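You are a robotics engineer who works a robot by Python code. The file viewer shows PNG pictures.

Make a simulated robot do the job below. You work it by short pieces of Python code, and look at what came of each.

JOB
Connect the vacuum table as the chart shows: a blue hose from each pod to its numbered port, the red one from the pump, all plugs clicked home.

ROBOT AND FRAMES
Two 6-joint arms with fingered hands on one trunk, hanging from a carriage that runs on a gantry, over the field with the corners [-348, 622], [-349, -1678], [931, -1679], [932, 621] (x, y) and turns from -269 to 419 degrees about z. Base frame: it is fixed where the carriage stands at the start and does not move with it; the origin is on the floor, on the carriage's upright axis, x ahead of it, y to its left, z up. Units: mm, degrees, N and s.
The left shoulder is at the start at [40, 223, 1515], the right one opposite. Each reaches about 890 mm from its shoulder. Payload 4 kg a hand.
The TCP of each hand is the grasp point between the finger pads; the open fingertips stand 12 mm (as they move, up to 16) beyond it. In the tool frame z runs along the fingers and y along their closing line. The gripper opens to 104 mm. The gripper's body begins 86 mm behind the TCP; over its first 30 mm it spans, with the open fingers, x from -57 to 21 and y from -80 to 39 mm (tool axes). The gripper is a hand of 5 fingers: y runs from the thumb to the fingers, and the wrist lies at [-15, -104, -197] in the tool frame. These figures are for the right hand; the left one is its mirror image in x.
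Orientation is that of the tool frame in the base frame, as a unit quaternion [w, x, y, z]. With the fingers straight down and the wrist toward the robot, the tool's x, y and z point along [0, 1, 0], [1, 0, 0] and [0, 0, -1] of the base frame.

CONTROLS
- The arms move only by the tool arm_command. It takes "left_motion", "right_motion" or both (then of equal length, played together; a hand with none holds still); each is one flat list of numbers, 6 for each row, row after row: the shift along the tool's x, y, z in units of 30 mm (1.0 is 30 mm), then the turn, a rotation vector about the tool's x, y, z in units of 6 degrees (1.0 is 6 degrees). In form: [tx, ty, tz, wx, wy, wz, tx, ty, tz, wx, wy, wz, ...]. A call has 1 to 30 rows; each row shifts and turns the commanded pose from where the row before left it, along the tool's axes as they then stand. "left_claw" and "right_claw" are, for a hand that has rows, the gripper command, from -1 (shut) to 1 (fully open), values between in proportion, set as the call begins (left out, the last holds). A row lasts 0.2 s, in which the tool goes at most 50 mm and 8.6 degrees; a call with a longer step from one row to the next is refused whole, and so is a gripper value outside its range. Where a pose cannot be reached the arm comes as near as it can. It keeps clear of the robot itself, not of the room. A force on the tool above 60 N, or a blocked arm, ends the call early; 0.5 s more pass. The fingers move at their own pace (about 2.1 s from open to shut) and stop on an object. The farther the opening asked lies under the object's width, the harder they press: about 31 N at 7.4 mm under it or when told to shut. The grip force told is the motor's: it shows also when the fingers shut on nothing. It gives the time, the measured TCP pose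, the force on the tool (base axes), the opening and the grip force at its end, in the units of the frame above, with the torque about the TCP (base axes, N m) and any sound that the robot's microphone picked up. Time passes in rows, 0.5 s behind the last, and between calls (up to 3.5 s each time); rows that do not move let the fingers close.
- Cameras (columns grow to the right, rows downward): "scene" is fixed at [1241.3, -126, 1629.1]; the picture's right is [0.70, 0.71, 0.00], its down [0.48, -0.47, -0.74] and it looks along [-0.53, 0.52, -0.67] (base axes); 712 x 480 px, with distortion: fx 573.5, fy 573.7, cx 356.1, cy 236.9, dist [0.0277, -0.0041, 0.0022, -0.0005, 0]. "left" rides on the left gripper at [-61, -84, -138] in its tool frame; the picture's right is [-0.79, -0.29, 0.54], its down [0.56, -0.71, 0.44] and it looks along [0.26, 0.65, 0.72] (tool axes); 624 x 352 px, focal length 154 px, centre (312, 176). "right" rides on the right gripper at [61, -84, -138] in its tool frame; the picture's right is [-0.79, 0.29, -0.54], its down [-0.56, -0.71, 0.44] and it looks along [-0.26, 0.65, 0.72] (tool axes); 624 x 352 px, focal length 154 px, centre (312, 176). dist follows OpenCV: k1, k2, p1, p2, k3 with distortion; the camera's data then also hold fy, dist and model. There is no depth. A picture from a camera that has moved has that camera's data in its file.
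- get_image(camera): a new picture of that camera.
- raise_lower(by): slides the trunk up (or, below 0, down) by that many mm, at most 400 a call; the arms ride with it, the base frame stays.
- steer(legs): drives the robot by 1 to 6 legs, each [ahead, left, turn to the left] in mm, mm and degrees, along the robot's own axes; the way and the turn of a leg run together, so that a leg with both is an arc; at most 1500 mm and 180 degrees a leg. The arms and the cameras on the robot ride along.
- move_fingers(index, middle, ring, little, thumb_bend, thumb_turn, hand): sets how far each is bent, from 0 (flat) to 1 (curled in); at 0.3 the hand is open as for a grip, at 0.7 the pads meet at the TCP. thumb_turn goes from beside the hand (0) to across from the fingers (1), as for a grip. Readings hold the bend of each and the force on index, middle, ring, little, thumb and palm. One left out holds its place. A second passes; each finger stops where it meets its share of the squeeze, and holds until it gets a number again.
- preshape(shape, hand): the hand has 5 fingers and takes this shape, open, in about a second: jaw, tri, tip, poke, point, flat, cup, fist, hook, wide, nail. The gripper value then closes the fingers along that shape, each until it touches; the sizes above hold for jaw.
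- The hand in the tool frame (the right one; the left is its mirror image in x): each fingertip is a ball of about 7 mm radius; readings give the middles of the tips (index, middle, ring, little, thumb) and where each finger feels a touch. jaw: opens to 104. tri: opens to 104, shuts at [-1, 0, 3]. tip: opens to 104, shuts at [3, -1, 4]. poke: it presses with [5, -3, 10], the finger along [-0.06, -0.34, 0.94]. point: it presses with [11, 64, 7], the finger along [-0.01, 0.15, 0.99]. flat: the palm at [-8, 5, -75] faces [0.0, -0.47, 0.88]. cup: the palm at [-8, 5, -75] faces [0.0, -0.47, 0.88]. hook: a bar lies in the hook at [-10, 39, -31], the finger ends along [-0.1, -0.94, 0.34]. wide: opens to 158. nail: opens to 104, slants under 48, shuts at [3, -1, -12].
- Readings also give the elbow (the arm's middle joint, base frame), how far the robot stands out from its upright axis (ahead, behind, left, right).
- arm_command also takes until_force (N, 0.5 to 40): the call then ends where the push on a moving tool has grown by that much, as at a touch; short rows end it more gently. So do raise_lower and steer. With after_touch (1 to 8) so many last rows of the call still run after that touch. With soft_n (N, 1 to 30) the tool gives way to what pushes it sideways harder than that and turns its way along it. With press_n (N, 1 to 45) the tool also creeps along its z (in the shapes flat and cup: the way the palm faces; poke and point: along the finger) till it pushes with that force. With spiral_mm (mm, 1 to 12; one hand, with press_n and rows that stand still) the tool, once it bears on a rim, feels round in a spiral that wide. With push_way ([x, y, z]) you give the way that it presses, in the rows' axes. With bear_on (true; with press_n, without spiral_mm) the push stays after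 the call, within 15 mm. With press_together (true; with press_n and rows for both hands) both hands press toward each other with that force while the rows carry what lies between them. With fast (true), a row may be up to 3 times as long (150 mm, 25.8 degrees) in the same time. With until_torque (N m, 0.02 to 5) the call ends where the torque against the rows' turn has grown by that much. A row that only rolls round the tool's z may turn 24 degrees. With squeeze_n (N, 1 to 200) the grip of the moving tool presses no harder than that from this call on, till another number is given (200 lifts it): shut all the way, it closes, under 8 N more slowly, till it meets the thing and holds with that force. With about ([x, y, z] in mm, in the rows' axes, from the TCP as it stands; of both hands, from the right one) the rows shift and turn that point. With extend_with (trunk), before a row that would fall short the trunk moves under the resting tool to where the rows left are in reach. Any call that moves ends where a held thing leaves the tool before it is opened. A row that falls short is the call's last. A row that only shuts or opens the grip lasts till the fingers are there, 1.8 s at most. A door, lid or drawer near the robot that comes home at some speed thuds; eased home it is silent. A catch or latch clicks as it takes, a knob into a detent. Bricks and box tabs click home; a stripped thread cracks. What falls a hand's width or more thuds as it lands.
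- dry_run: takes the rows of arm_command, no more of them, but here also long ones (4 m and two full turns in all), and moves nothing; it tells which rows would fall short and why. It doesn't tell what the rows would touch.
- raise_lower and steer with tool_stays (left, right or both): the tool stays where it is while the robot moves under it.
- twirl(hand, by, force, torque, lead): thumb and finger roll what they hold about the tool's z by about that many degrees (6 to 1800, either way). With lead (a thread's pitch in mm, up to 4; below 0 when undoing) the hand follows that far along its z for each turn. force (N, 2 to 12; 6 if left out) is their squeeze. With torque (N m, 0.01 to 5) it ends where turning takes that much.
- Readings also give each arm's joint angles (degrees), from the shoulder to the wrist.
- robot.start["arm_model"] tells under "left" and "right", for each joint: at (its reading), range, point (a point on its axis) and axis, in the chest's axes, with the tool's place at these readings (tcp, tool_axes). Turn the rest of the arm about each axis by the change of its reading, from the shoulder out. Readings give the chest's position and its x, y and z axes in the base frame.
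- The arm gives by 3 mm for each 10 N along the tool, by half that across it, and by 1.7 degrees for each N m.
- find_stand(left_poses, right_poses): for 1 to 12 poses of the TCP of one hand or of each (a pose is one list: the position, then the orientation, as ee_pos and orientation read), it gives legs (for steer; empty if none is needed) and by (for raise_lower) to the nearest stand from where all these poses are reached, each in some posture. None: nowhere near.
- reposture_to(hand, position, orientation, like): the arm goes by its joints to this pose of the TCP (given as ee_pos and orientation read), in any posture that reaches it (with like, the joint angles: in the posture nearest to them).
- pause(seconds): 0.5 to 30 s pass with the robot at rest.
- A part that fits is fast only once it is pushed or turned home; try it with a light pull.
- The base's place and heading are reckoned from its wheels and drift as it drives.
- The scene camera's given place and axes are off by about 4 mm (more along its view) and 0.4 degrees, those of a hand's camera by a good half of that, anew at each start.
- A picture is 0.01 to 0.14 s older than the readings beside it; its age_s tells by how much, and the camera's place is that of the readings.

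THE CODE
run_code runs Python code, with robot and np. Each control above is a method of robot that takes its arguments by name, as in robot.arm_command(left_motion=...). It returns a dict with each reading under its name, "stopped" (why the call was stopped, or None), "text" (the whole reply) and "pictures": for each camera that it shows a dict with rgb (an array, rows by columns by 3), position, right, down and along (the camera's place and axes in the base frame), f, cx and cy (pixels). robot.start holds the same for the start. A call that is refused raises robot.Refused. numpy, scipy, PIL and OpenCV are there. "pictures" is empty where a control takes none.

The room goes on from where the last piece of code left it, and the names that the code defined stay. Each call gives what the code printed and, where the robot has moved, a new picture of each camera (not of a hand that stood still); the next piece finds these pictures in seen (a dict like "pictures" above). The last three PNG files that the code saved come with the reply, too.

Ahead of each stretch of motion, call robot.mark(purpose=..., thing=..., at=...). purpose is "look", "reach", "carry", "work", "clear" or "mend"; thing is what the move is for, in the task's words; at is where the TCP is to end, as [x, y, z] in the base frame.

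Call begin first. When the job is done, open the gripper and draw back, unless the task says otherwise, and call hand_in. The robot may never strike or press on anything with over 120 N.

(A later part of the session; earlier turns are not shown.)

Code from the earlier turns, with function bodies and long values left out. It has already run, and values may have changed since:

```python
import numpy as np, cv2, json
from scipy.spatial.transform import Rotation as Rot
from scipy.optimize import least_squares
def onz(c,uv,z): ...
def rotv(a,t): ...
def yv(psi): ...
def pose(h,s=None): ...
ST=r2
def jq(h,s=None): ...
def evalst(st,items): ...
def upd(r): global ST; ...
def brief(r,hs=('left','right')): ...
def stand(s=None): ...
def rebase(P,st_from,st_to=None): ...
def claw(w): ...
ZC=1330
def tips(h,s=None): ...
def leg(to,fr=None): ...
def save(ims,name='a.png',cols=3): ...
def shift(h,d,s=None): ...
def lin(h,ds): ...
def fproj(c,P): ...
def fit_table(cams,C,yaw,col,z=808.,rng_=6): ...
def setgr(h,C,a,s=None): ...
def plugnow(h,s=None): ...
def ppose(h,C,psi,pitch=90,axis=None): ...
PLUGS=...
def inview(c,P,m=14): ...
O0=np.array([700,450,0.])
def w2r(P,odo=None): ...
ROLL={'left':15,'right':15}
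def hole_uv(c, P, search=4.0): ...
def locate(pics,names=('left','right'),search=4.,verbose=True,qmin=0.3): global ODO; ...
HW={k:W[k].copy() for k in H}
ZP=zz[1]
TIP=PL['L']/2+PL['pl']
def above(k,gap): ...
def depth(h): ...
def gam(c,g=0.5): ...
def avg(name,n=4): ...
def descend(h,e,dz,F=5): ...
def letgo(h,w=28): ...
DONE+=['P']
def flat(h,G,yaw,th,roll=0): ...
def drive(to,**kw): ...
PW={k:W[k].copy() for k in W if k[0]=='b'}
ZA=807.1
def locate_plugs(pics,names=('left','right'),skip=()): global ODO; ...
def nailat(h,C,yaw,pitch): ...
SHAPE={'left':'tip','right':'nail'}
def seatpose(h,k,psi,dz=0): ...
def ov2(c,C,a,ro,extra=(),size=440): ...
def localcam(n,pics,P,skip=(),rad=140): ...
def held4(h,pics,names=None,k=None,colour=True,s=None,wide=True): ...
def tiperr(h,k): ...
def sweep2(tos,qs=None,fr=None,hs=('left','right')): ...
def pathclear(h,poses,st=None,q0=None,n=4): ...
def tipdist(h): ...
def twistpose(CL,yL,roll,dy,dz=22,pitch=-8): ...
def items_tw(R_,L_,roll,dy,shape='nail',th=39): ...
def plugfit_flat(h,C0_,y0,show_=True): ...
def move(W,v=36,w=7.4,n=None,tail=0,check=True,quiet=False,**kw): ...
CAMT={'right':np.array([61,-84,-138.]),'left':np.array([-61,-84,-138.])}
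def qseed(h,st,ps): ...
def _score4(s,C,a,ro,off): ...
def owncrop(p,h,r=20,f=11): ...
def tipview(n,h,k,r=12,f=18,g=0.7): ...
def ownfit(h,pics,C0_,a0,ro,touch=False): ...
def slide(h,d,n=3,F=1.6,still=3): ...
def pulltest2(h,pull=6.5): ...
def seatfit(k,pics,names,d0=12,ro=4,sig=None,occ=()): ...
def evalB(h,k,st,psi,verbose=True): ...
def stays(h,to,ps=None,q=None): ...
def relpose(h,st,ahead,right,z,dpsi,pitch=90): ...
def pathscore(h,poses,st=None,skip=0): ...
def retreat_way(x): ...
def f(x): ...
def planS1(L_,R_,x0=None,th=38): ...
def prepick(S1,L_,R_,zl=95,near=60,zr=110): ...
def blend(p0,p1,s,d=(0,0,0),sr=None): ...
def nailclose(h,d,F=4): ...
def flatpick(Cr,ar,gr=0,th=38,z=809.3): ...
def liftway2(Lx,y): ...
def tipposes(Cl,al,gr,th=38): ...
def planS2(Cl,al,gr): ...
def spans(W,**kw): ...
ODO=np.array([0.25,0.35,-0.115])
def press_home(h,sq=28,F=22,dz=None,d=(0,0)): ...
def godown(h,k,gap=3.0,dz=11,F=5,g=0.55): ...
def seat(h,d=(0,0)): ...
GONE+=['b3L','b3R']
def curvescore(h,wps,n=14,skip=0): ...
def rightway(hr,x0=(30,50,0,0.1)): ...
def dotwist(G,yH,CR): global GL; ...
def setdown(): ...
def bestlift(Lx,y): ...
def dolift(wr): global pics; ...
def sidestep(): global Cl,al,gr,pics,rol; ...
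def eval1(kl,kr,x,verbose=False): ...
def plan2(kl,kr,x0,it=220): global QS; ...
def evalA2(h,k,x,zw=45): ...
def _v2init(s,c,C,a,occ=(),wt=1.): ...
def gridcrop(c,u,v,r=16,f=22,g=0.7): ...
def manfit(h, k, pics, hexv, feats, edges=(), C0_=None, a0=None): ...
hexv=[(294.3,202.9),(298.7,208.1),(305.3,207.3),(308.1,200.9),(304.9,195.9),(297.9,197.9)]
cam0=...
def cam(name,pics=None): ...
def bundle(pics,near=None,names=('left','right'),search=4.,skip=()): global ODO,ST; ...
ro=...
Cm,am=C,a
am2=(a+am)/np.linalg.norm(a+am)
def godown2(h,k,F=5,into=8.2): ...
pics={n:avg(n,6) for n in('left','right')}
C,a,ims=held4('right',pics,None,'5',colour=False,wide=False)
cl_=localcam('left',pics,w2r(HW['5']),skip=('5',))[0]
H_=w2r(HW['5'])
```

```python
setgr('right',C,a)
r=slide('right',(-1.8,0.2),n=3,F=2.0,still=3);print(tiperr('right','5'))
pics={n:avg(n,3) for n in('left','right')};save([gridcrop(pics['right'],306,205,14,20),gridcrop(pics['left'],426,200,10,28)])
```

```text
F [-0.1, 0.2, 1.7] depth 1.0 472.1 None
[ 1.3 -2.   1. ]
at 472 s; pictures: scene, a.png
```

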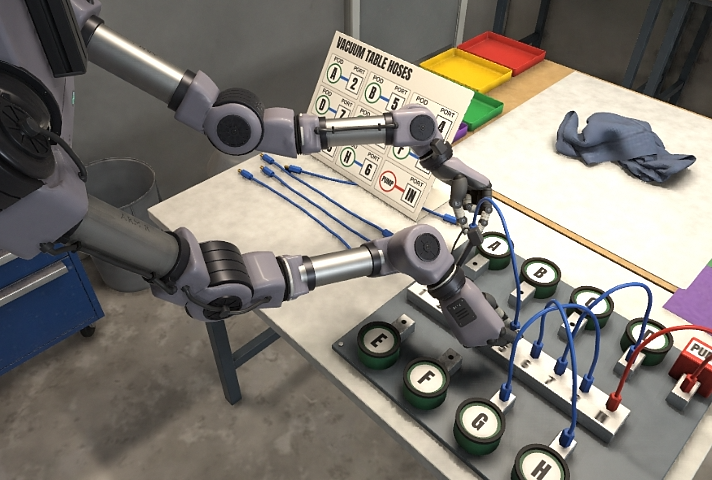

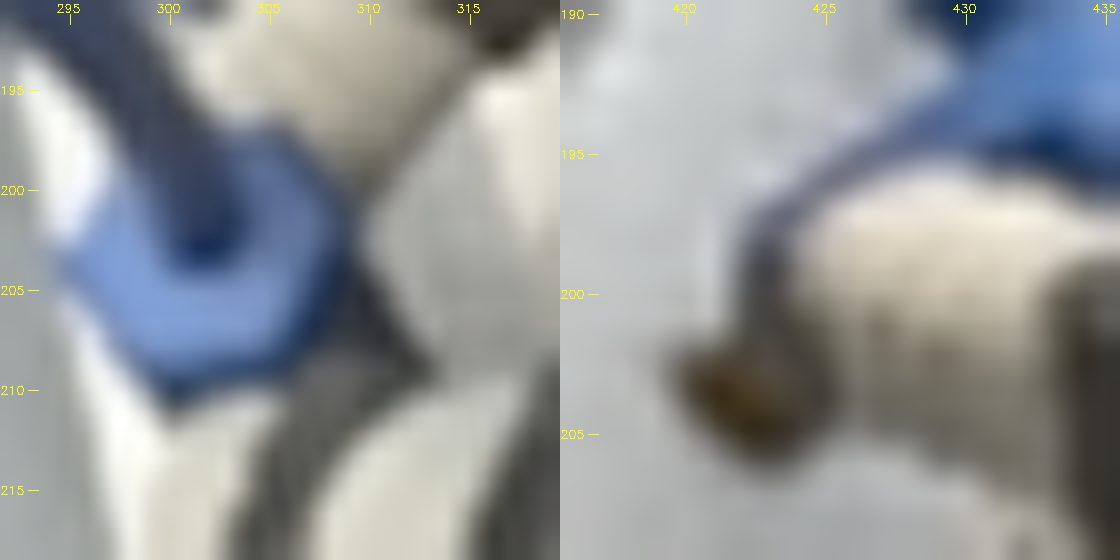

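```python
r=descend('right',(0,0),6.5,5);print(tiperr('right','5'))
pics={n:avg(n,3) for n in('left','right')};save([gridcrop(pics['right'],306,205,14,20),gridcrop(pics['left'],428,198,14,20)])
```

```text
t 473.5 stopped: None | base [474.5, 0.4, 63.2] chest [478.7, -0.7, 1331.8]
  right pos [993.9, 491.9, 863.2] F [-0.3, 0.0, 4.7] M [0.04, -0.01, 0.01] w 8.8 grip 24.7 ff [24.3, 0.0, 0.0, 0.1, 24.5, 0.1] q [ 26.1 -12.2  53.7 -57.6 -55.4 138.8]
   > left_touch: [[-4.6, 5.7, 4.0], -, -, -, [-1.9, -7.8, 3.6]]
   > right_touch: [[5.4, 6.5, 2.9], -, -, -, [1.1, -6.7, 3.3]]
   > right joints allow a turn about the tool's z of: [60.0, -70.0]
right tips [ 6.4 10.8  4.3] [ -0.9 -11.4   2.3] bend [0.68, 1.0, 1.0, 1.0, 0.67, 1.0] ff [24.3, 0.0, 0.0, 0.1, 24.5, 0.1] w 8.8 grip 24.7 ['right_touch: [[5.4, 6.5, 2.9], -, -, -, [1.1, -6.7, 3.3]]']
depth 6.4 tip xy [995.5 496.7]
[-0.3 -1.1  6.4]
at 474 s; pictures: scene, right, a.png
```

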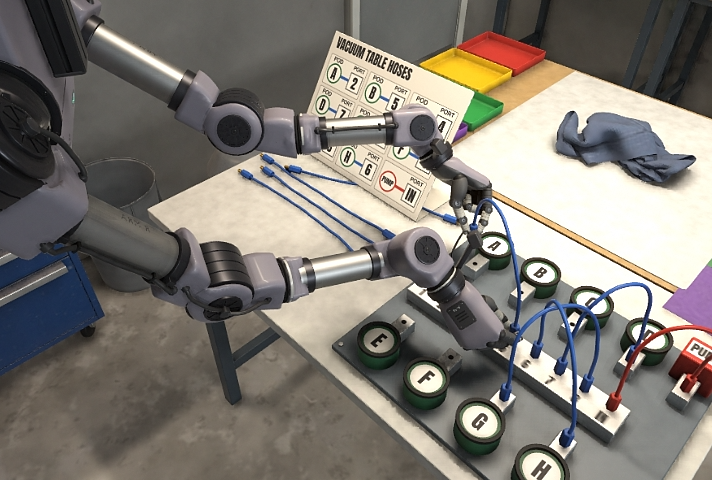

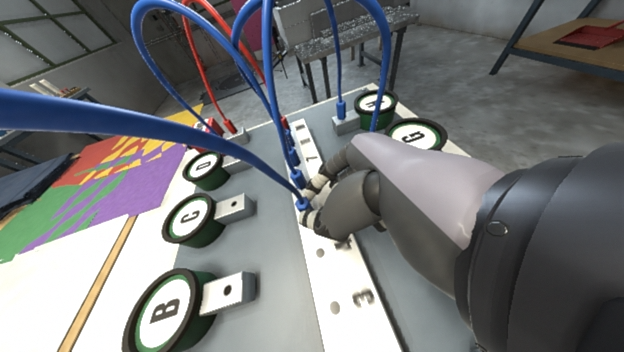

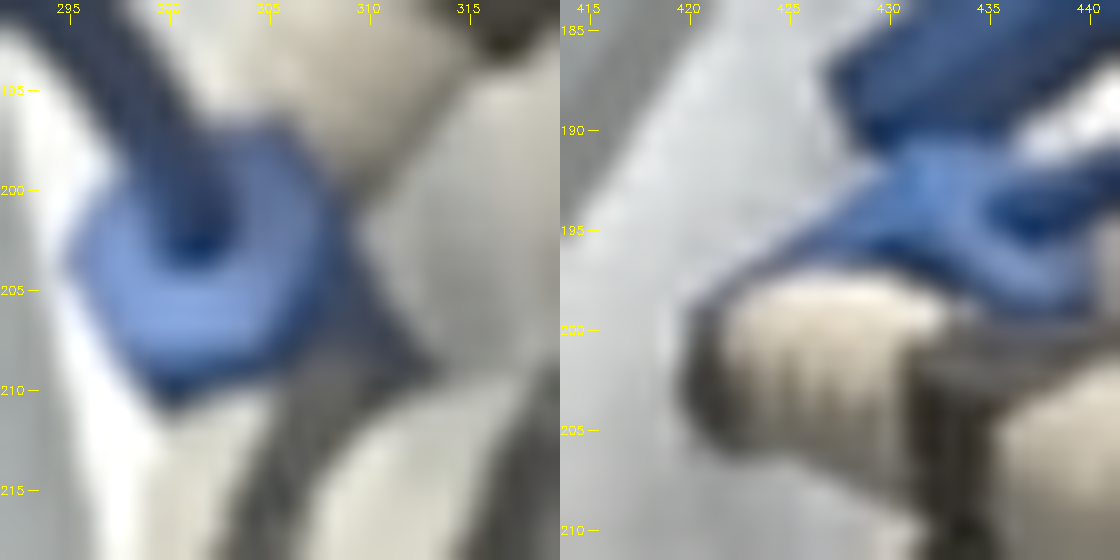

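```python
seat('right')
```

```text
t 476.3 stopped: stopped in row 9 (right hand): the force on the tool changed by as much as was asked; the commanded pose now lies on the row's line, as far along as the tool got | base [474.5, 0.5, 63.2] chest [479.1, -0.7, 1330.0]
  right pos [992.7, 492.6, 858.1] F [0.3, 2.4, 4.8] M [0.07, 0.06, -0.09] w 8.7 grip 28.0 ff [26.5, 0.0, 0.0, 0.1, 25.9, 0.0] q [ 26.3 -12.   52.1 -58.4 -54.5 140.8]
   > left_touch: [[-4.7, 5.6, 4.1], -, -, -, [-1.7, -7.9, 3.5]]
   > right_touch: [[6.0, 6.9, 3.5], -, -, -, [-2.8, -5.2, 2.1]]
   > right joints allow a turn about the tool's z of: [60.0, -70.0]
   > heard: snap
   > stopped in row 9 (right hand): the force on the tool changed by as much as was asked; the commanded pose now lies on the row's line, as far along as the tool got
right tips [6.1 9.8 3. ] [ -4.2 -10.3   1.5] bend [0.69, 1.0, 1.0, 1.0, 0.67, 1.0] ff [26.5, 0.0, 0.0, 0.1, 25.9, 0.0] w 8.7 grip 28.0 ['right_touch: [[6.0, 6.9, 3.5], -, -, -, [-2.8, -5.2, 2.1]]']
depth 11.4
pull 5.8 mm: F [2.0, 3.2, -5.2] depth 11.4 -> 10.5 w 8.3 []
at 478 s; pictures: scene, right
```

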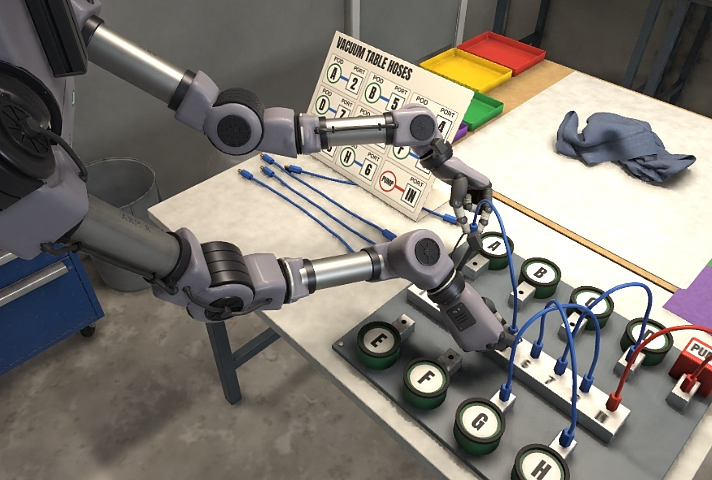

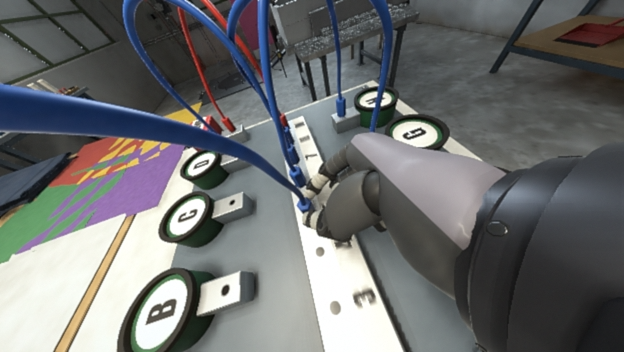

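```python
DONE.append('5')
o=pose('right')[1]@np.array([0,0,-1.]);o[2]=0;o/=np.linalg.norm(o);print(o)
SB=(575,58,52,ZC)
for ah,ri in((440,250),(470,250)):
    pr=relpose('right',stand(),ah,ri,910,-15);print(pr[0])
    w1=shift('right',o*16+[0,0,16]);w2=blend(pose('right'),pr,0.35,(0,0,28),0.2)
    print(curvescore('right',[w1,w2,pr],skip=1));qr=pathclear('right',[pose('right'),w1,w2,pr]);sweep2(SB,{'right':qr},hs=('right',))
ql=stays('left',SB);evalB('left','B',SB,44)
# riding along instead
sweep2(SB,hs=('left',));print(rebase(pose('left'),stand(),SB)[0])
```

```text
[-0.4 -0.9  0. ]
[904.8 277.  910.9]
(np.float64(-0.9566082974921422), np.float64(29.168041163991575), np.float64(37.05944924751654), np.float64(299.00094924359627), array([ 0.3, -1. , -0.7,  0.5,  2.4,  4.9,  8.3, 12.3, 13.9, 12.9, 12.2, 11.9, 12. , 12.4]))
 path right margin -0.8 arches [17, 20, 22, 24, 28, 36, 31, 29, 30, 42, 63, 88, 116] fixed [2, 3, 4, 6, 9, 21, 34, 39, 46, 47, 49, 53, 55] chart 280
 sweep right chart 441 arches [116, 109, 103, 98, 94, 92, 91, 92, 93, 95] min 92 fixed 55
[918.3 303.8 910.9]
(np.float64(-0.7803660898348106), np.float64(27.475291292024508), np.float64(33.90326530415051), np.float64(298.8120885367931), array([ 0.3, -0.8, -0.3,  1. ,  2.9,  5.4,  8.5, 12.3, 15.9, 14.9, 14.3, 14.1, 14.2, 14.7]))
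 path right margin -0.6 arches [17, 20, 22, 24, 28, 37, 32, 28, 27, 32, 46, 65, 89] fixed [2, 3, 4, 6, 9, 19, 32, 39, 46, 47, 48, 52, 55] chart 280
 sweep right chart 429 arches [89, 81, 74, 68, 65, 63, 63, 64, 67, 70] min 63 fixed 55
 stays left margin 3.7 chart 105 arches 223
(575, 58, 52, 1330) 44 marg 9.3 clear 9 arches 130 chart 140 [ 39.6  -9.5  50.3  25.9 -60.9   3.7]
 sweep left chart 106 arches [223, 209, 195, 181, 168, 155, 143, 131, 118, 105] min 62 fixed 62
[1027.9  583.6  917. ]
at 478 s; pictures: none, as the robot has not moved
```

```python
for sb in[(500,70,53),(510,80,54),(520,75,55),(530,70,56),(540,70,57),(550,60,58),(560,60,59)]:
    sb=(*sb,ZC);rp=rebase(pose('left'),stand(),sb)[0]
    print(sb,rp,[('%.1f'%evalst(sb,[('left',[seatpose('left','B',ps,50),seatpose('left','B',ps)],jq('left'))])[0]) for ps in(35,42,50)])
pr=relpose('right',stand(),450,250,910,-15)
for d,sr in(((15,5,25),0.25),((25,10,25),0.3),((10,0,25),0.4),((20,0,20),0.45)):
    w1=shift('right',o*14+[2,0,14]);w2=blend(pose('right'),pr,0.35,d,sr);print(d,sr,curvescore('right',[w1,w2,pr],skip=0))
```

```text
(500, 70, 53, 1330) [943.7 603.5 917. ] ['-6.1', '-3.0', '-0.4']
(510, 80, 54, 1330) [944.3 621.1 917. ] ['-3.1', '-7.8', '3.3']
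(520, 75, 55, 1330) [944.8 623.6 917. ] ['-3.5', '-7.9', '3.3']
(530, 70, 56, 1330) [945.1 625.9 917. ] ['-3.5', '-6.9', '3.3']
(540, 70, 57, 1330) [945.4 633.1 917. ] ['-3.1', '-1.1', '2.5']
(550, 60, 58, 1330) [945.5 630.1 917. ] ['-3.6', '-3.2', '3.5']
(560, 60, 59, 1330) [945.5 636.9 917. ] ['-2.7', '-0.9', '2.8']
(15, 5, 25) 0.25 (np.float64(0.4163098940092418), np.float64(14.18368545246966), np.float64(13.071204975941829), np.float64(300.95690143294723), array([ 0.8,  0.4,  1.6,  3.2,  5.4,  8.1, 11.3, 15. , 16.1, 15.6, 14.7, 13.9, 13.4, 13.1]))
(25, 10, 25) 0.3 (np.float64(0.9002340841537286), np.float64(2.478675783344789), np.float64(12.01368623150129), np.float64(300.6513978367445), array([ 1. ,  0.9,  2.3,  4.2,  6.8,  9.7, 13. , 15.7, 15.9, 16.1, 16.1, 15. , 14. , 13.1]))
(10, 0, 25) 0.4 (np.float64(0.4788666104402175), np.float64(16.911251657859275), np.float64(11.908184666301931), np.float64(299.88812336282626), array([ 0.9,  0.5,  1.5,  3. ,  5. ,  7.4, 10.2, 13.5, 16. , 16.3, 16.1, 15. , 14. , 13.1]))
(20, 0, 20) 0.45 (np.float64(0.908267447973401), np.float64(7.227590282650972), np.float64(11.645003039406749), np.float64(299.715320119377), array([ 1. ,  0.9,  2.1,  3.9,  6. ,  8.6, 11.8, 15.1, 15.6, 16. , 16.2, 15.9, 14.4, 13.1]))
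at 478 s; pictures: none, as the robot has not moved
```

```python
robot.mark(purpose='clear',thing='blue hose plug in port 5',at=[float(x) for x in pr[0]])
o=letgo('right',22)
w1=shift('right',o*14+[2,0,14]);w2=blend(pose('right'),pr,0.35,(8,0,24),0.38);print(curvescore('right',[w1,w2,pr])[:4])
move({'right':[w1,w2,pr]})
sweep2(SB,hs=('right',))
hl=ppose('left',above('B',9),44)
robot.mark(purpose='carry',thing='blue hose plug to pod B',at=[float(x) for x in hl[0]])
drive(SB,tool_stays='left');print('dist %.1f'%tipdist('left'))
pics={n:avg(n,3) for n in('left','right','scene')}
locate(pics,search=7);bundle(pics,'B')
C,a,ims=held4('left',pics,['left','scene'])
C5,a5,r5,i5=seatfit('5',pics,['left','scene'],d0=13)
save(ims+i5,cols=2)
```

```text
open 22.4 479.9
(np.float64(0.560794509928126), np.float64(18.703639217385806), np.float64(11.985824933850854), np.float64(299.96261182804363))
t 483.0 stopped: None | base [474.5, 0.4, 63.2] chest [478.0, -0.1, 1331.0]
  right pos [909.9, 286.1, 916.2] F [0.2, -0.2, 0.7] M [-0.02, 0.01, -0.02] w 24.3 grip 0.1 ff [0.0, 0.0, 0.0, 0.0, 0.1, 0.0] q [-10.8  27.8 118.2  47.4 -58.   44.4]
   > left_touch: [[-5.1, 5.9, 3.2], -, -, -, [-2.0, -8.2, 3.5]]
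   > right joints allow a turn about the tool's z of: [70.0, -130.0]
 sweep right chart 438 arches [107, 100, 93, 88, 84, 82, 82, 82, 84, 86] min 82 fixed 59
t 485.9 stopped: None | base [574.0, 55.9, 51.9] chest [576.9, 56.6, 1330.9]
   > left_touch: [[-5.0, 5.9, 4.3], -, -, -, [-2.0, -8.0, 2.8]]
[ 576.9   56.6   51.9 1330.9]
dist 23.6
ODO [-0.25, -0.61, 0.02] l1(-1.6,-0.8) l2(-1.5,-0.7) l3(-1.4,-0.8) l4(-1.2,-0.9) lB(-0.9,-0.1) lF(-1.5,-1.7) r1(0.2,1.0) r2(0.2,1.0) r3(0.2,1.2) r4(0.2,1.4) rE(0.0,0.9) rF(0.2,1.0)
left tcp corr [-0.2  0.8 -0.3] rot [0.05, 0.0, 0.04]
right tcp corr [ 0.1 -1.1 -0.6] rot [-0.07, 0.02, 0.06]
ODO [0.6, -0.74, 0.04] l1(0.0,-0.1) l2(-0.0,0.0) l3(-0.1,-0.0) l4(-0.1,-0.1) lB(0.3,0.5) lF(-0.3,-0.4) r1(0.1,-0.0) r2(0.1,0.0) r3(0.0,0.3) r4(-0.0,0.5) rE(-0.0,0.2) rF(0.0,0.4)
C [823.8 599.6 913.2] axis [   1.    1. -100.] roll 4 bend [2.1 0. ] offs [-0.  -0.  -0.5  0.4] score 279
fit C [823.7 599.4 911.7] axis [  -2.   -2. -100.] roll 5 offs [ 0.1  0.1 -0.2  0.1] score 325 | alts [(319, [-0.0, 0.2, 0.6]), (313, [-0.2, 0.1, 0.4]), (288, [1.2, -0.0, 1.2]), (320, [-0.0, -0.0, 0.1])]
  tool C [-0.5 -0.5  6.5] axis [61. 11. 79.] back 4.6 off [ 0.2 -0.3  0. ] tilt 1.6 
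  local left [0.03, 0.06] 5
  local scene [0.0, -0.02] 4
fit C [994.8 495.1 854.8] axis [   2.   -0. -100.] roll 21 offs [ 0.   0.  -0.1  0. ] score 283 | alts [(281, [0.0, -0.1, -0.1]), (239, [0.0, 0.2, 0.3]), (287, [0.1, -0.1, 0.0]), (280, [0.1, -0.2, -0.2])]
depth 13.7
at 486 s; pictures: scene, right, a.png
```

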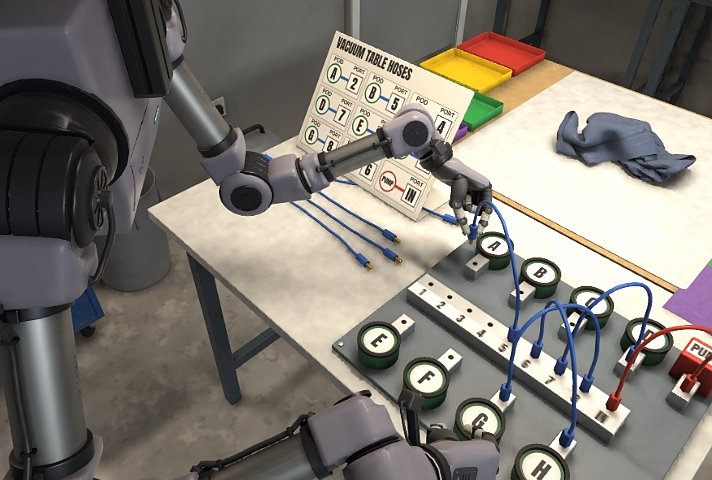

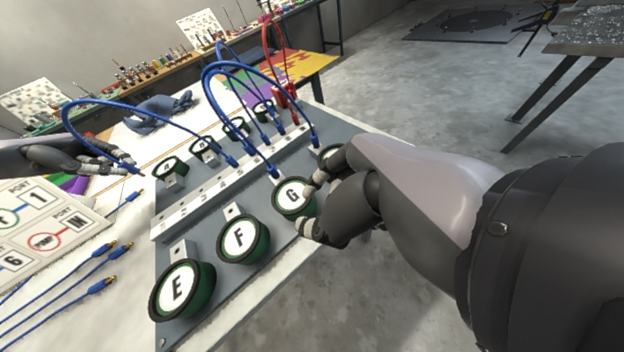

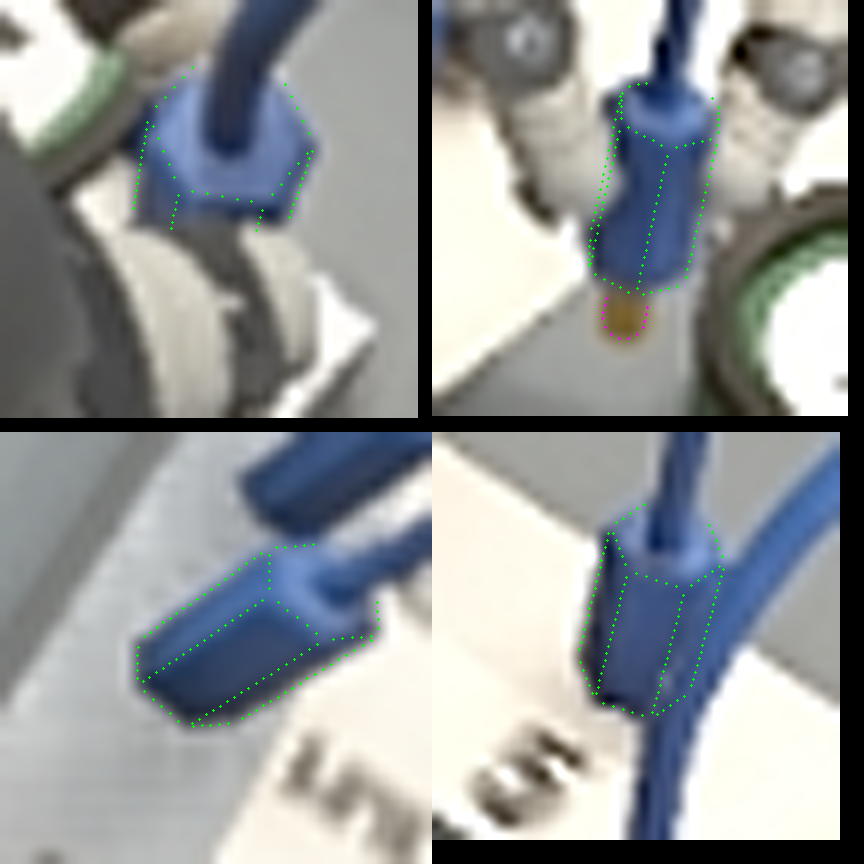

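```python
setgr('left',C,a)
hl=ppose('left',above('B',8),44);mid=ppose('left',above('B',8)+[-30,0,20],46)
print(curvescore('left',[mid,hl]))
move({'left':[mid,hl]},v=28,tail=1);print('dist %.1f'%tipdist('left'))
pics={n:avg(n,4) for n in('left','right','scene')}
bundle(pics,'B',skip=('B',))
C,a,ims=held4('left',pics,['left','scene','right'],'B')
save(ims)
```

```text
(np.float64(8.52892348640994), np.float64(126.9745476060518), np.float64(28.898589636805887), np.float64(110.72173452684305), array([ 9.1,  8.8,  8.7,  8.6,  8.5,  8.5,  8.6,  8.7,  8.8,  9. ,  9.2,  9.5, 10. , 10.5]))
t 487.8 stopped: None | base [574.1, 55.9, 51.9] chest [577.2, 56.6, 1330.9]
  left pos [944.3, 600.8, 882.0] F [0.3, -0.6, -1.1] M [0.0, 0.01, -0.04] w 9.4 grip 19.8 ff [18.9, 0.0, 0.0, 0.0, 18.8, 0.0] q [ 37.3  -9.   57.2  27.9 -63.6   5. ]
   > left_touch: [[-4.0, 6.4, 3.6], -, -, -, [-1.9, -8.2, 3.1]]
   > left joints allow a turn about the tool's z of: [30.0, -70.0]
dist 24.3
left tcp corr [-0.3  1.2 -0.8] rot [0.04, 0.0, 0.03]
right tcp corr [ 0.1 -0.8 -0.4] rot [-0.04, 0.02, 0.04]
ODO [0.93, -1.71, 0.06] l3(-0.1,0.0) l4(-0.0,0.0) lA(0.1,-0.1) lC(0.5,0.8) lF(-0.1,-0.1) r1(0.1,-0.1) r2(-0.0,0.2) r3(0.1,0.3) r4(-0.1,0.3) rE(0.0,-0.1) rF(0.3,0.2)
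  local scene [0.04, -0.04] 4
  local right [-0.02, -0.08] 3
C [945.9 597.9 876.6] axis [   5.   -1. -100.] roll 4 bend [-1.8  1.3] offs [-0.  -0.2 -0.2 -0.   0.1 -0.1] score 357
fit C [945.6 598.  877.3] axis [   4.    1. -100.] roll -4 offs [-0.  -0.3 -0.4 -0.1  0.3  0.1] score 400 | alts [(389, [-0.0, -0.0, 0.0]), (381, [0.8, -0.4, -0.5]), (363, [0.0, 0.6, -0.5]), (376, [-0.4, 0.1, -0.0])]
  tool C [-0.6 -1.2  5.6] axis [59. 14. 79.] back 3.4 off [ 0.7 -0.3  0. ] tilt 2.2 tip-hole [ 1.3 -1.9  8.8]
at 488 s; pictures: scene, left, a.png
```

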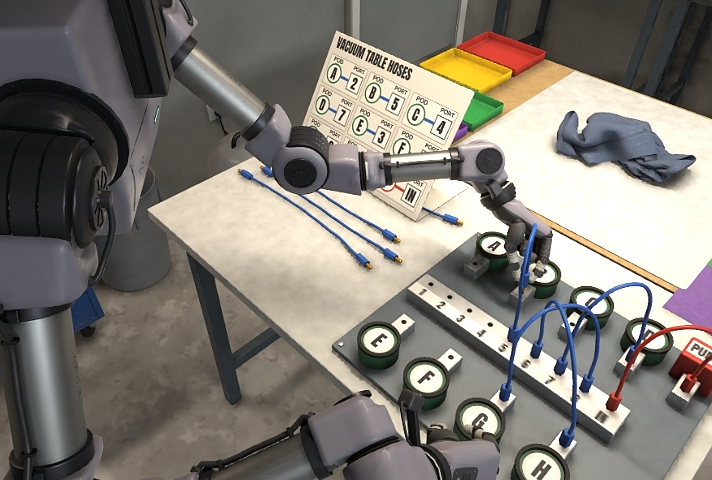

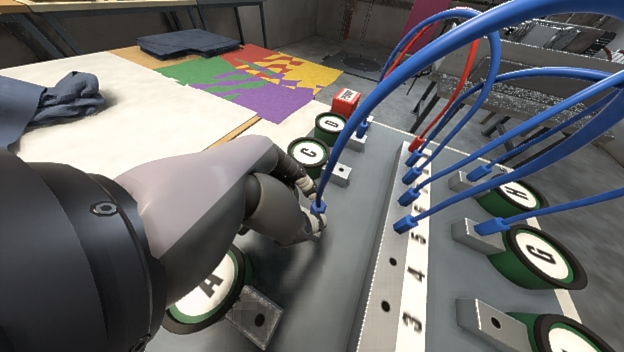

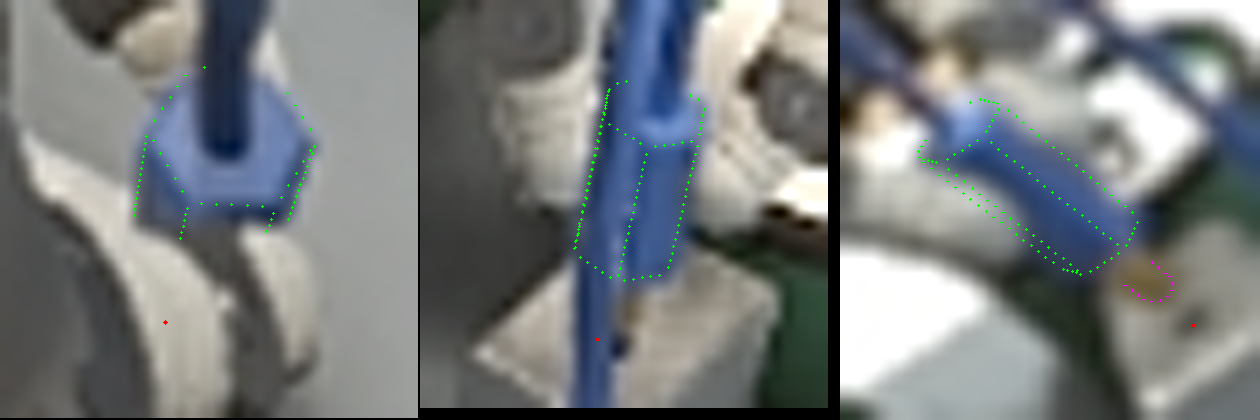

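```python
am=np.array([2,0.5,-100.]);am/=np.linalg.norm(am);setgr('left',C-[0,0,0.5],am)
r=godown2('left','B')
```

```text
err [-0.8  2.  -8.2]
t 489.9 stopped: None | base [574.1, 55.9, 51.9] chest [577.3, 56.7, 1330.8]
  left pos [943.7, 604.8, 867.5] F [-0.3, 0.6, 3.5] M [0.0, 0.01, -0.02] w 9.5 grip 20.0 ff [19.4, 0.0, 0.1, 0.0, 19.8, 0.0] q [ 38.2  -8.4  53.1  29.5 -60.9   3. ]
   > left_touch: [[-4.9, 5.9, 3.3], -, -, -, [-1.8, -8.2, 2.7]]
   > left joints allow a turn about the tool's z of: [30.0, -70.0]
depth 5.5 tiperr [-0.5 -0.8  5.5] dist 24.4
at 490 s; pictures: scene, left
```

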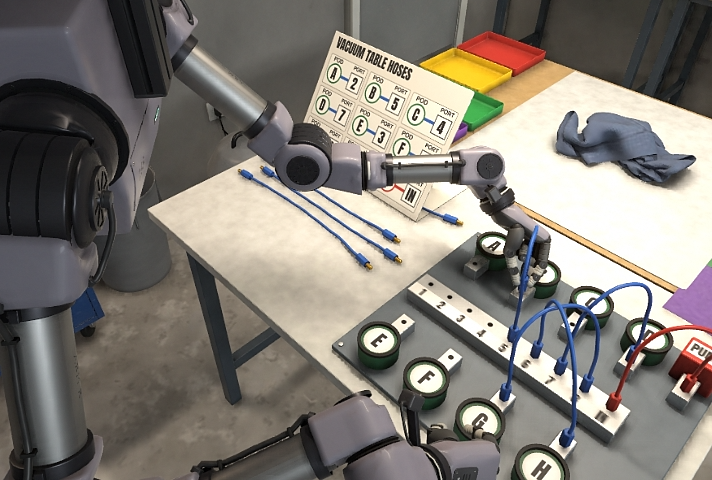

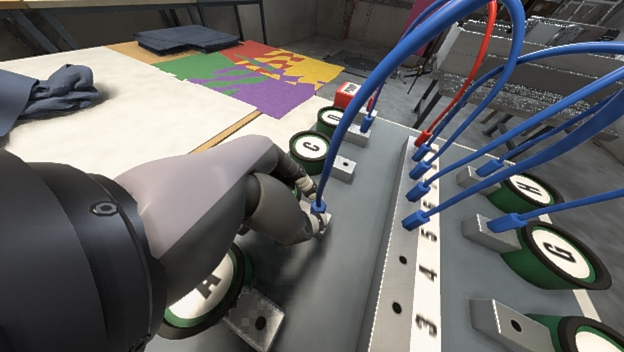

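```python
seat('left')
```

```text
t 492.7 stopped: stopped in row 10 (left hand): the force on the tool changed by as much as was asked; the commanded pose now lies on the row's line, as far along as the tool got | base [574.2, 55.9, 51.9] chest [577.4, 56.5, 1330.7]
  left pos [944.7, 603.0, 859.0] F [0.1, -2.2, 3.2] M [-0.06, 0.09, 0.08] w 8.7 grip 27.6 ff [25.4, 0.0, 0.1, 0.1, 26.1, 0.0] q [ 38.9  -8.4  50.5  30.2 -59.2   2. ]
   > left_touch: [[-4.7, 4.5, 3.0], -, -, -, [-0.2, -8.9, 2.2]]
   > left joints allow a turn about the tool's z of: [20.0, -60.0]
   > heard: snap
   > stopped in row 10 (left hand): the force on the tool changed by as much as was asked; the commanded pose now lies on the row's line, as far along as the tool got
left tips [-6.2  8.6  2.7] [  2.1 -12.9   1.9] bend [0.7, 1.0, 1.0, 1.0, 0.64, 1.0] ff [25.4, 0.0, 0.1, 0.1, 26.1, 0.0] w 8.7 grip 27.6 ['left_touch: [[-4.7, 4.5, 3.0], -, -, -, [-0.2, -8.9, 2.2]]']
depth 14.0
pull 5.0 mm: F [2.0, -0.7, -4.6] depth 14.0 -> 12.8 w 7.8 []
at 494 s; pictures: scene, left
```

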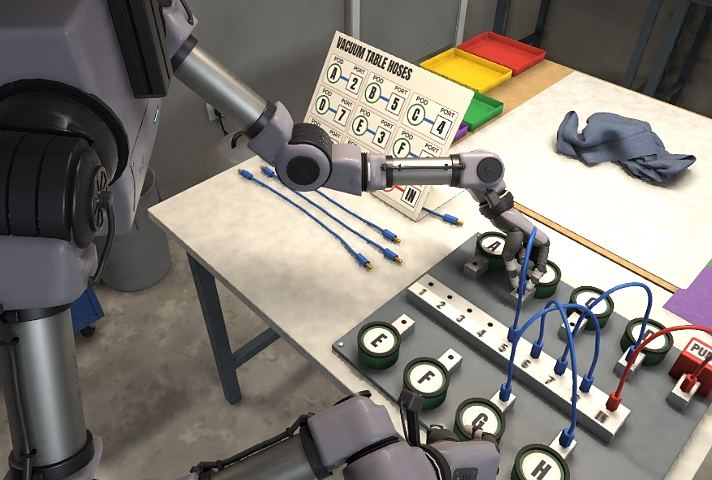

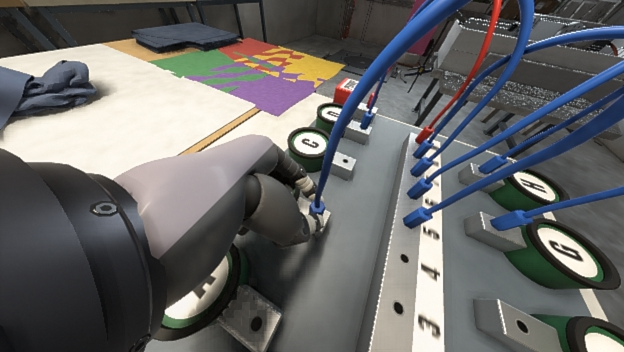

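```python
DONE.append('B');GONE+=['b5L','b5R']
pics={'scene':avg('scene',4)};cs=cam('scene',pics)
for k,y0 in(('b6L',180),('b6R',0),('b7L',180),('b7R',0),('b8L',180),('b8R',0)):
    C,yaw,sc=fit_table([cs],w2r(PW[k]),y0,'blue',z=ZA,rng_=8);print(k,C-w2r(PW[k]),round(yaw),round(sc));globals()['F_'+k]=(C,yaw)
im=cv2.resize(pics['scene']['rgb'][140:290,225:475],None,fx=5,fy=5,interpolation=cv2.INTER_CUBIC);save([im])
```

```text
b6L [-3.4 -4.4 -0. ] 186 68
b6R [ -5.7 -13.2  -0. ] -8 96
b7L [-0.4  0.1 -0. ] 181 66
b7R [-0.2 -0.6 -0. ] 0 103
b8L [-86.4 112.9  -0. ] 145 0
b8R [-0.4 -0.1 -0. ] 1 97
at 494 s; pictures: a.png
```

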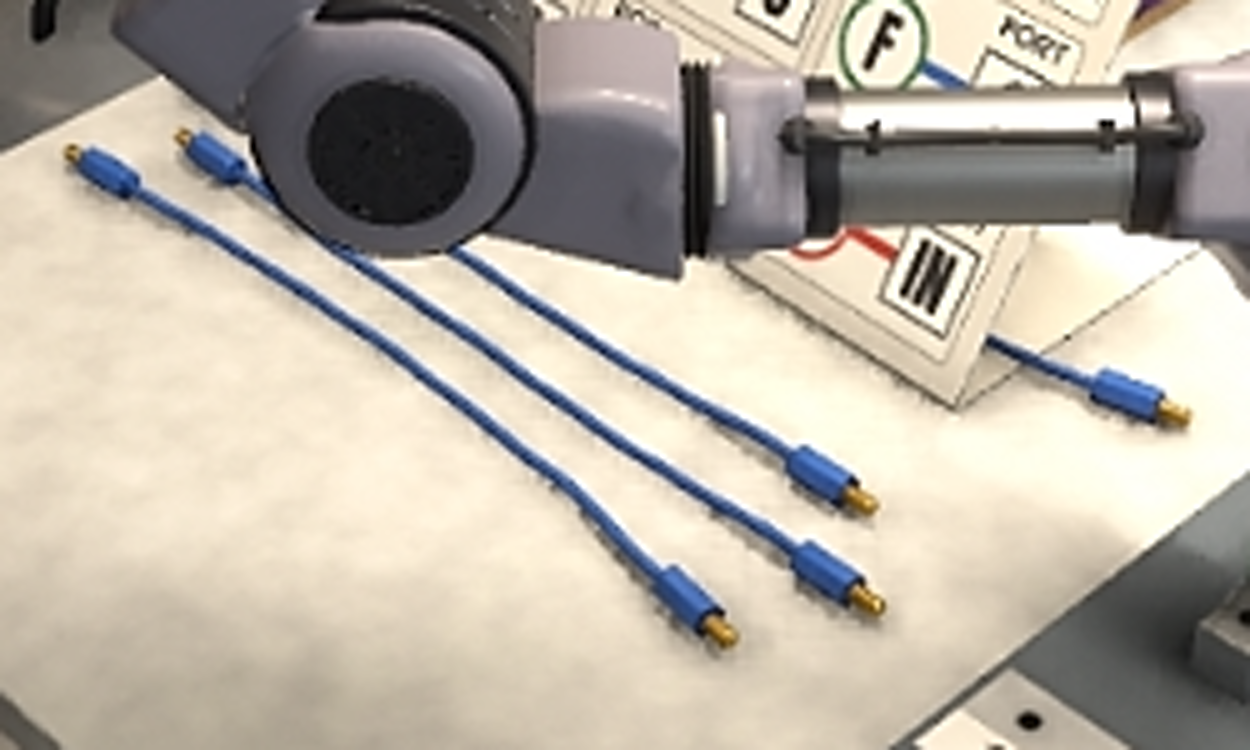

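```python
def r2w(P): return (np.array(P,float)-O0)@rotv([0,0,1],ODO[2]).T+O0+np.array([ODO[0],ODO[1],0])
for k in('b6L','b6R'):
    C,yaw=globals()['F_'+k];PW[k]=r2w(C);PLUGS[k]=(PW[k][0],PW[k][1],yaw)
L_,R_=PW['b6L'],PW['b6R'];print(L_,R_)
S1=(L_[0]+215,L_[1]-632,93.3,ZC);m,qs=evalst(S1,items_tw(R_,L_,30,-20,'tip',38));print(S1,m,np.round(qs[0]),np.round(qs[3]))
it=[('right',[flat('right',(R_[0]-3,R_[1],809.5),-5,38)],[25,-11,35,-94,-56,60])];print(evalst(S1,it))
o=pose('left')[1]@np.array([0,0,-1.]);o[2]=0;o/=np.linalg.norm(o)
for near in(0,30,60):
    pl=rebase(nailat('left',(L_[0]-2,L_[1]-near,ZA+105),180,0),S1);print(o,pl[0])
    wl=[shift('left',o*14+[0,0,22]),shift('left',o*40+[-15,0,50]),pl];print(curvescore('left',wl)[:4]);ql=pathclear('left',[pose('left')]+wl);sweep2(S1,{'left':ql})
```

```text
[251.  482.6 807.1] [655.8 473.1 807.1]
(np.float64(465.9915219287559), np.float64(-149.40951089558712), 93.3, 1330) 2.0781169917552873 [ 34. -15.  22. -95. -62.  60.] [ 47. -12.  27. -27. -68.  23.]
(np.float64(-3.306590931870482), [array([ 45. , -15.2,   2. , -93.9, -67.3,  72. ])])
[-0.6  0.8  0. ] [830.5 677.5 900.5]
(np.float64(1.52606553143284), np.float64(13.199679907113822), np.float64(8.914848672985922), np.float64(103.73713061010397))
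 path left margin 1.5 arches [11, 10, 10, 13, 13, 15, 20, 26, 33, 54, 76, 99, 95] fixed [4, 4, 5, 8, 12, 19, 28, 38, 49, 51, 48, 45, 42] chart 102
 sweep left chart 7 arches [95, 136, 177, 219, 261, 303, 345, 386, 428, 469] min 95 fixed 42
 sweep right chart 318 arches [108, 89, 75, 66, 68, 83, 104, 118, 136, 159] min 66 fixed 55
[-0.6  0.8  0. ] [810.6 655.  900.5]
(np.float64(-1.1010937066119322), np.float64(13.199679907113822), np.float64(8.914848672985922), np.float64(104.05806101338953))
 path left margin -1.1 arches [11, 10, 10, 13, 13, 15, 20, 26, 33, 53, 76, 100, 118] fixed [4, 4, 5, 8, 12, 19, 28, 38, 49, 52, 48, 45, 43] chart 102
 sweep left chart 30 arches [118, 157, 198, 238, 279, 320, 360, 401, 442, 482] min 119 fixed 43
 sweep right chart 318 arches [108, 89, 75, 66, 68, 83, 104, 118, 136, 159] min 66 fixed 55
[-0.6  0.8  0. ] [790.8 632.5 900.5]
(np.float64(-3.539544678623745), np.float64(13.199679907113822), np.float64(8.914848672985922), np.float64(104.72519507655335))
 path left margin -3.5 arches [11, 10, 10, 13, 13, 15, 20, 26, 33, 52, 78, 105, 128] fixed [4, 4, 5, 8, 12, 19, 28, 38, 49, 53, 48, 45, 43] chart 102
 sweep left chart 49 arches [128, 172, 217, 259, 298, 338, 378, 417, 457, 496] min 129 fixed 43
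 sweep right chart 318 arches [108, 89, 75, 66, 68, 83, 104, 118, 136, 159] min 66 fixed 55
at 494 s; pictures: none, as the robot has not moved
```

```python
S1=(L_[0]+214,L_[1]-635,93.3,ZC)
pl=rebase(nailat('left',(L_[0]-6,L_[1]-5,ZA+105),180,0),S1);wl=[shift('left',o*14+[0,0,22]),shift('left',o*40+[-15,0,50]),pl];print(curvescore('left',wl)[:4]);ql=pathclear('left',[pose('left')]+wl)
for via in[(520,-70,64),(520,-100,68),(510,-110,70),(530,-120,72)]:
    print(via);sweep2([via,S1],{'left':ql})
```

```text
(np.float64(1.7221813357897755), np.float64(13.199679907113822), np.float64(8.914848672985922), np.float64(103.67062953003935))
 path left margin 1.7 arches [11, 10, 10, 13, 13, 15, 20, 26, 33, 54, 78, 101, 98] fixed [4, 4, 5, 8, 12, 19, 28, 38, 49, 51, 48, 45, 42] chart 102
(520, -70, 64)
 sweep left chart 56 arches [98, 112, 126, 140, 154, 168, 183, 197, 211, 225] min 99 fixed 42
 sweep right chart 320 arches [108, 108, 108, 108, 109, 111, 113, 115, 118, 121] min 108 fixed 55
(520, -100, 68)
 sweep left chart 54 arches [98, 116, 133, 150, 168, 185, 203, 220, 238, 256] min 99 fixed 42
 sweep right chart 320 arches [108, 107, 106, 106, 108, 109, 111, 114, 117, 121] min 107 fixed 56
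(510, -110, 70)
 sweep left chart 49 arches [98, 118, 138, 157, 177, 197, 217, 237, 257, 277] min 99 fixed 42
 sweep right chart 320 arches [108, 106, 105, 104, 105, 106, 108, 111, 116, 121] min 105 fixed 56
(530, -120, 72)
 sweep left chart 50 arches [98, 118, 138, 158, 178, 198, 218, 238, 258, 279] min 99 fixed 42
 sweep right chart 320 arches [108, 106, 104, 103, 103, 104, 105, 108, 111, 116] min 103 fixed 56
at 494 s; pictures: none, as the robot has not moved
```

```python
def drive2(tos,**kw):
    f=stand();legs=[]
    for to in tos: legs.append(leg(to,f));f=(*to[:3],f[3])
    r=upd(robot.steer(legs=legs,**kw));brief(r,[]);print(np.round(stand(),1));return r
robot.mark(purpose='clear',thing='blue hose plug in pod B',at=[float(x) for x in pl[0]])
o=letgo('left',24)
wl=[shift('left',o*14+[0,0,22]),shift('left',o*40+[-15,0,50]),pl]
move({'left':wl})
via=(520,-95,67);sweep2([via,S1])
robot.mark(purpose='reach',thing='blue hose for pod C, left plug',at=[float(L_[0]),float(L_[1]),ZA])
drive2([via,S1])
upd(robot.preshape(shape='nail',hand='left'));SHAPE['left']='nail'
pics={n:avg(n,2) for n in('left','right','scene')}
locate_plugs(pics,skip=GONE)
print(pose('left')[0],pose('right')[0],ST['left_gripper_width'],ST['right_gripper_width'])
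```

```text
open 24.1 496.1
t 498.3 stopped: None | base [574.1, 55.9, 51.9] chest [577.3, 56.6, 1330.9]
  left pos [827.2, 678.7, 902.2] F [-0.1, 0.1, 0.7] M [-0.01, -0.01, 0.02] w 24.1 grip 0.1 ff [0.0, 0.1, 0.0, 0.0, 0.0, 0.0] q [ 27.  -13.4  74.7 -23.1 -63.2  17.8]
   > left joints allow a turn about the tool's z of: [100.0, 0.0]
 sweep left chart 57 arches [98, 114, 131, 147, 164, 181, 197, 214, 231, 248] min 98 fixed 45
 sweep right chart 320 arches [107, 107, 107, 107, 108, 110, 112, 115, 118, 122] min 107 fixed 56
t 501.4 stopped: None | base [464.0, -152.3, 93.8] chest [462.8, -155.6, 1330.0]
[ 462.8 -155.6   93.7 1330. ]
ODO [-1.61, 0.4, 0.02] lb6L(-0.1,-0.3) lb7L(0.2,0.1) lb8L(-0.1,0.3)
[236.4 476.1 902.7] [690.3 309.6 915.1] 96.7 24.3
at 505 s; pictures: scene, right, left
```

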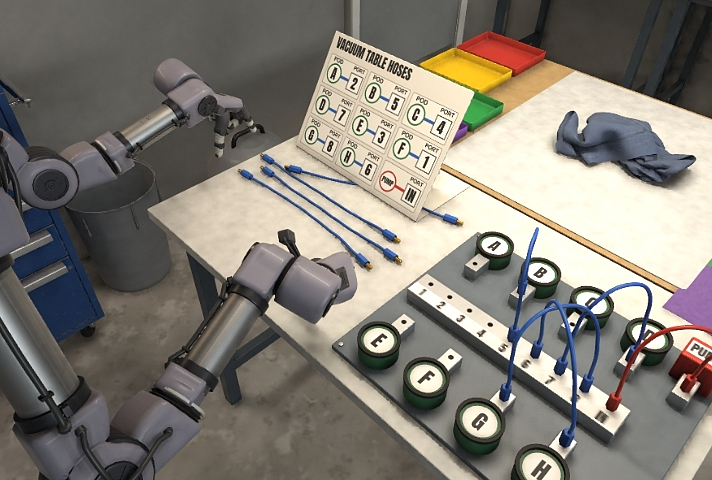

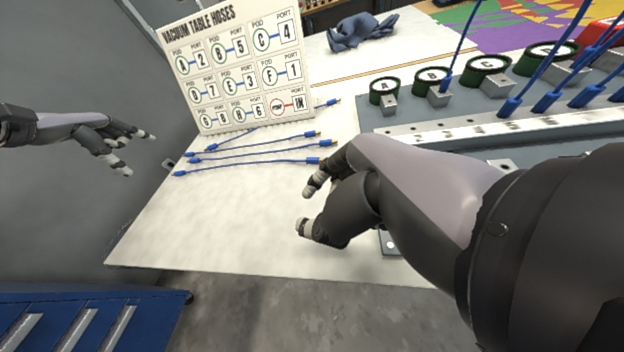

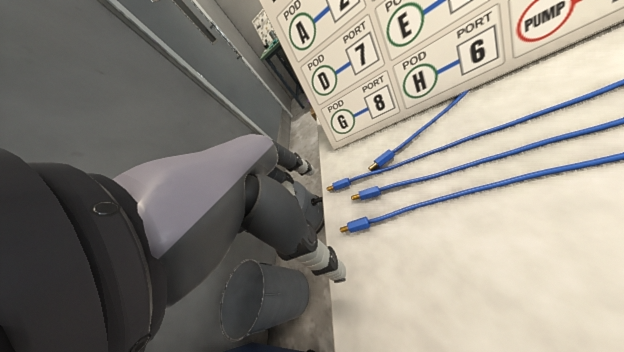

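```python
CL=w2r(PW['b6L']);CR=w2r(PW['b6R']);st=stand();yH=184
G=CL+3.5*yv(yH)
print(evalst(st,[('left',[nailat('left',G,yH,0),twistpose(G,yH,12,-8,18,-6),twistpose(G,yH,31,-20,22,-8)],jq('left'))]))
print(evalst(st,[('right',[flat('right',(CR[0]-5,CR[1],809.5),0,38)],[25,-11,35,-94,-56,60])]))
hl=nailat('left',G+[0,0,20],yH,0);hr=flat('right',(CR[0]+16,CR[1]+2,836),0,38)
wr=rightway(hr,(0,0,0,0.2));print(curvescore('left',[hl])[:4])
```

```text
(np.float64(1.1517481538360068), [array([ 28.9, -12. ,  49.6, -32.3, -43.3,  35.4]), array([ 35.3, -13.4,  45.1, -33.2, -57.7,  30.3]), array([ 58.3, -12.3,   5.5, -27.2, -60.7,  32. ])])
(np.float64(3.494363034953629), [array([ 35. , -14.5,  19.5, -94.3, -61.9,  60.7])])
[-0.   0.3 -0.   0.3  4.9 17.4 -3.2  0.9] (np.float64(1.884053469885984), np.float64(243.97954838378536), np.float64(12.91093813094858), np.float64(126.93862084629197), array([15.5, 14.9, 14.6, 14.6, 10.9,  7.8,  5.5,  4. ,  3. ,  2.5,  2.2,  2.3,  2.2,  1.9]))
(np.float64(1.5905365468512151), np.float64(619.0568168171206), np.float64(3.389798035826743), np.float64(122.45442539293165))
at 505 s; pictures: none, as the robot has not moved
```

```python
yH=183;hl=nailat('left',G+[0,0,20],yH,0)
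move({'left':[hl],'right':wr},left_claw=claw(22),right_claw=claw(25),tail=1)
CL,yL=plugfit_flat('left',CL,186)
for y_,dy in((183,-26),(181,-24),(180,-22)): print(evalst(stand(),[('left',[twistpose(G,y_,12,-8,18,-6),twistpose(G,y_,31,dy,22,-8)],jq('left'))]))
```

```text
t 510.6 stopped: None | base [463.9, -152.4, 93.8] chest [462.8, -155.6, 1330.1]
  left pos [243.1, 482.7, 814.2] F [-1.0, 0.8, 0.6] M [0.01, 0.03, 0.02] w 20.8 grip 0.1 ff [0.0, 0.0, 0.0, 0.1, 0.0, 0.0] q [ 27.7 -12.3  55.7 -29.3 -46.9  30.4]
  right pos [674.0, 476.1, 840.0] F [0.0, 0.2, 0.2] M [0.02, -0.04, 0.0] w 27.0 grip 0.0 ff [0.1, 0.0, 0.1, 0.0, 0.0, 0.0] q [ 29.6 -13.9  34.6 -89.9 -60.3  49.6]
   > left joints allow a turn about the tool's z of: [80.0, -50.0]
   > right joints allow a turn about the tool's z of: [20.0, -90.0]
plug [253.1 481.2 807.1] 183.5 tips mid [247.  482.1 827. ]
(np.float64(4.692747241887169), [array([ 35.1, -13.4,  45.5, -32.6, -57.5,  29. ]), array([ 50.8, -12.6,  20.8, -27. , -67.5,  27. ])])
(np.float64(4.692051894412986), [array([ 34.8, -13.2,  46.3, -31.4, -57.2,  26.3]), array([ 51.2, -12.5,  19.9, -26.8, -66.5,  25.2])])
(np.float64(4.699751501233866), [array([ 34.7, -13.1,  46.6, -30.8, -57. ,  25. ]), array([ 52.2, -12.5,  18.1, -26.7, -65.4,  24.7])])
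at 511 s; pictures: scene, right, left, a.png
```

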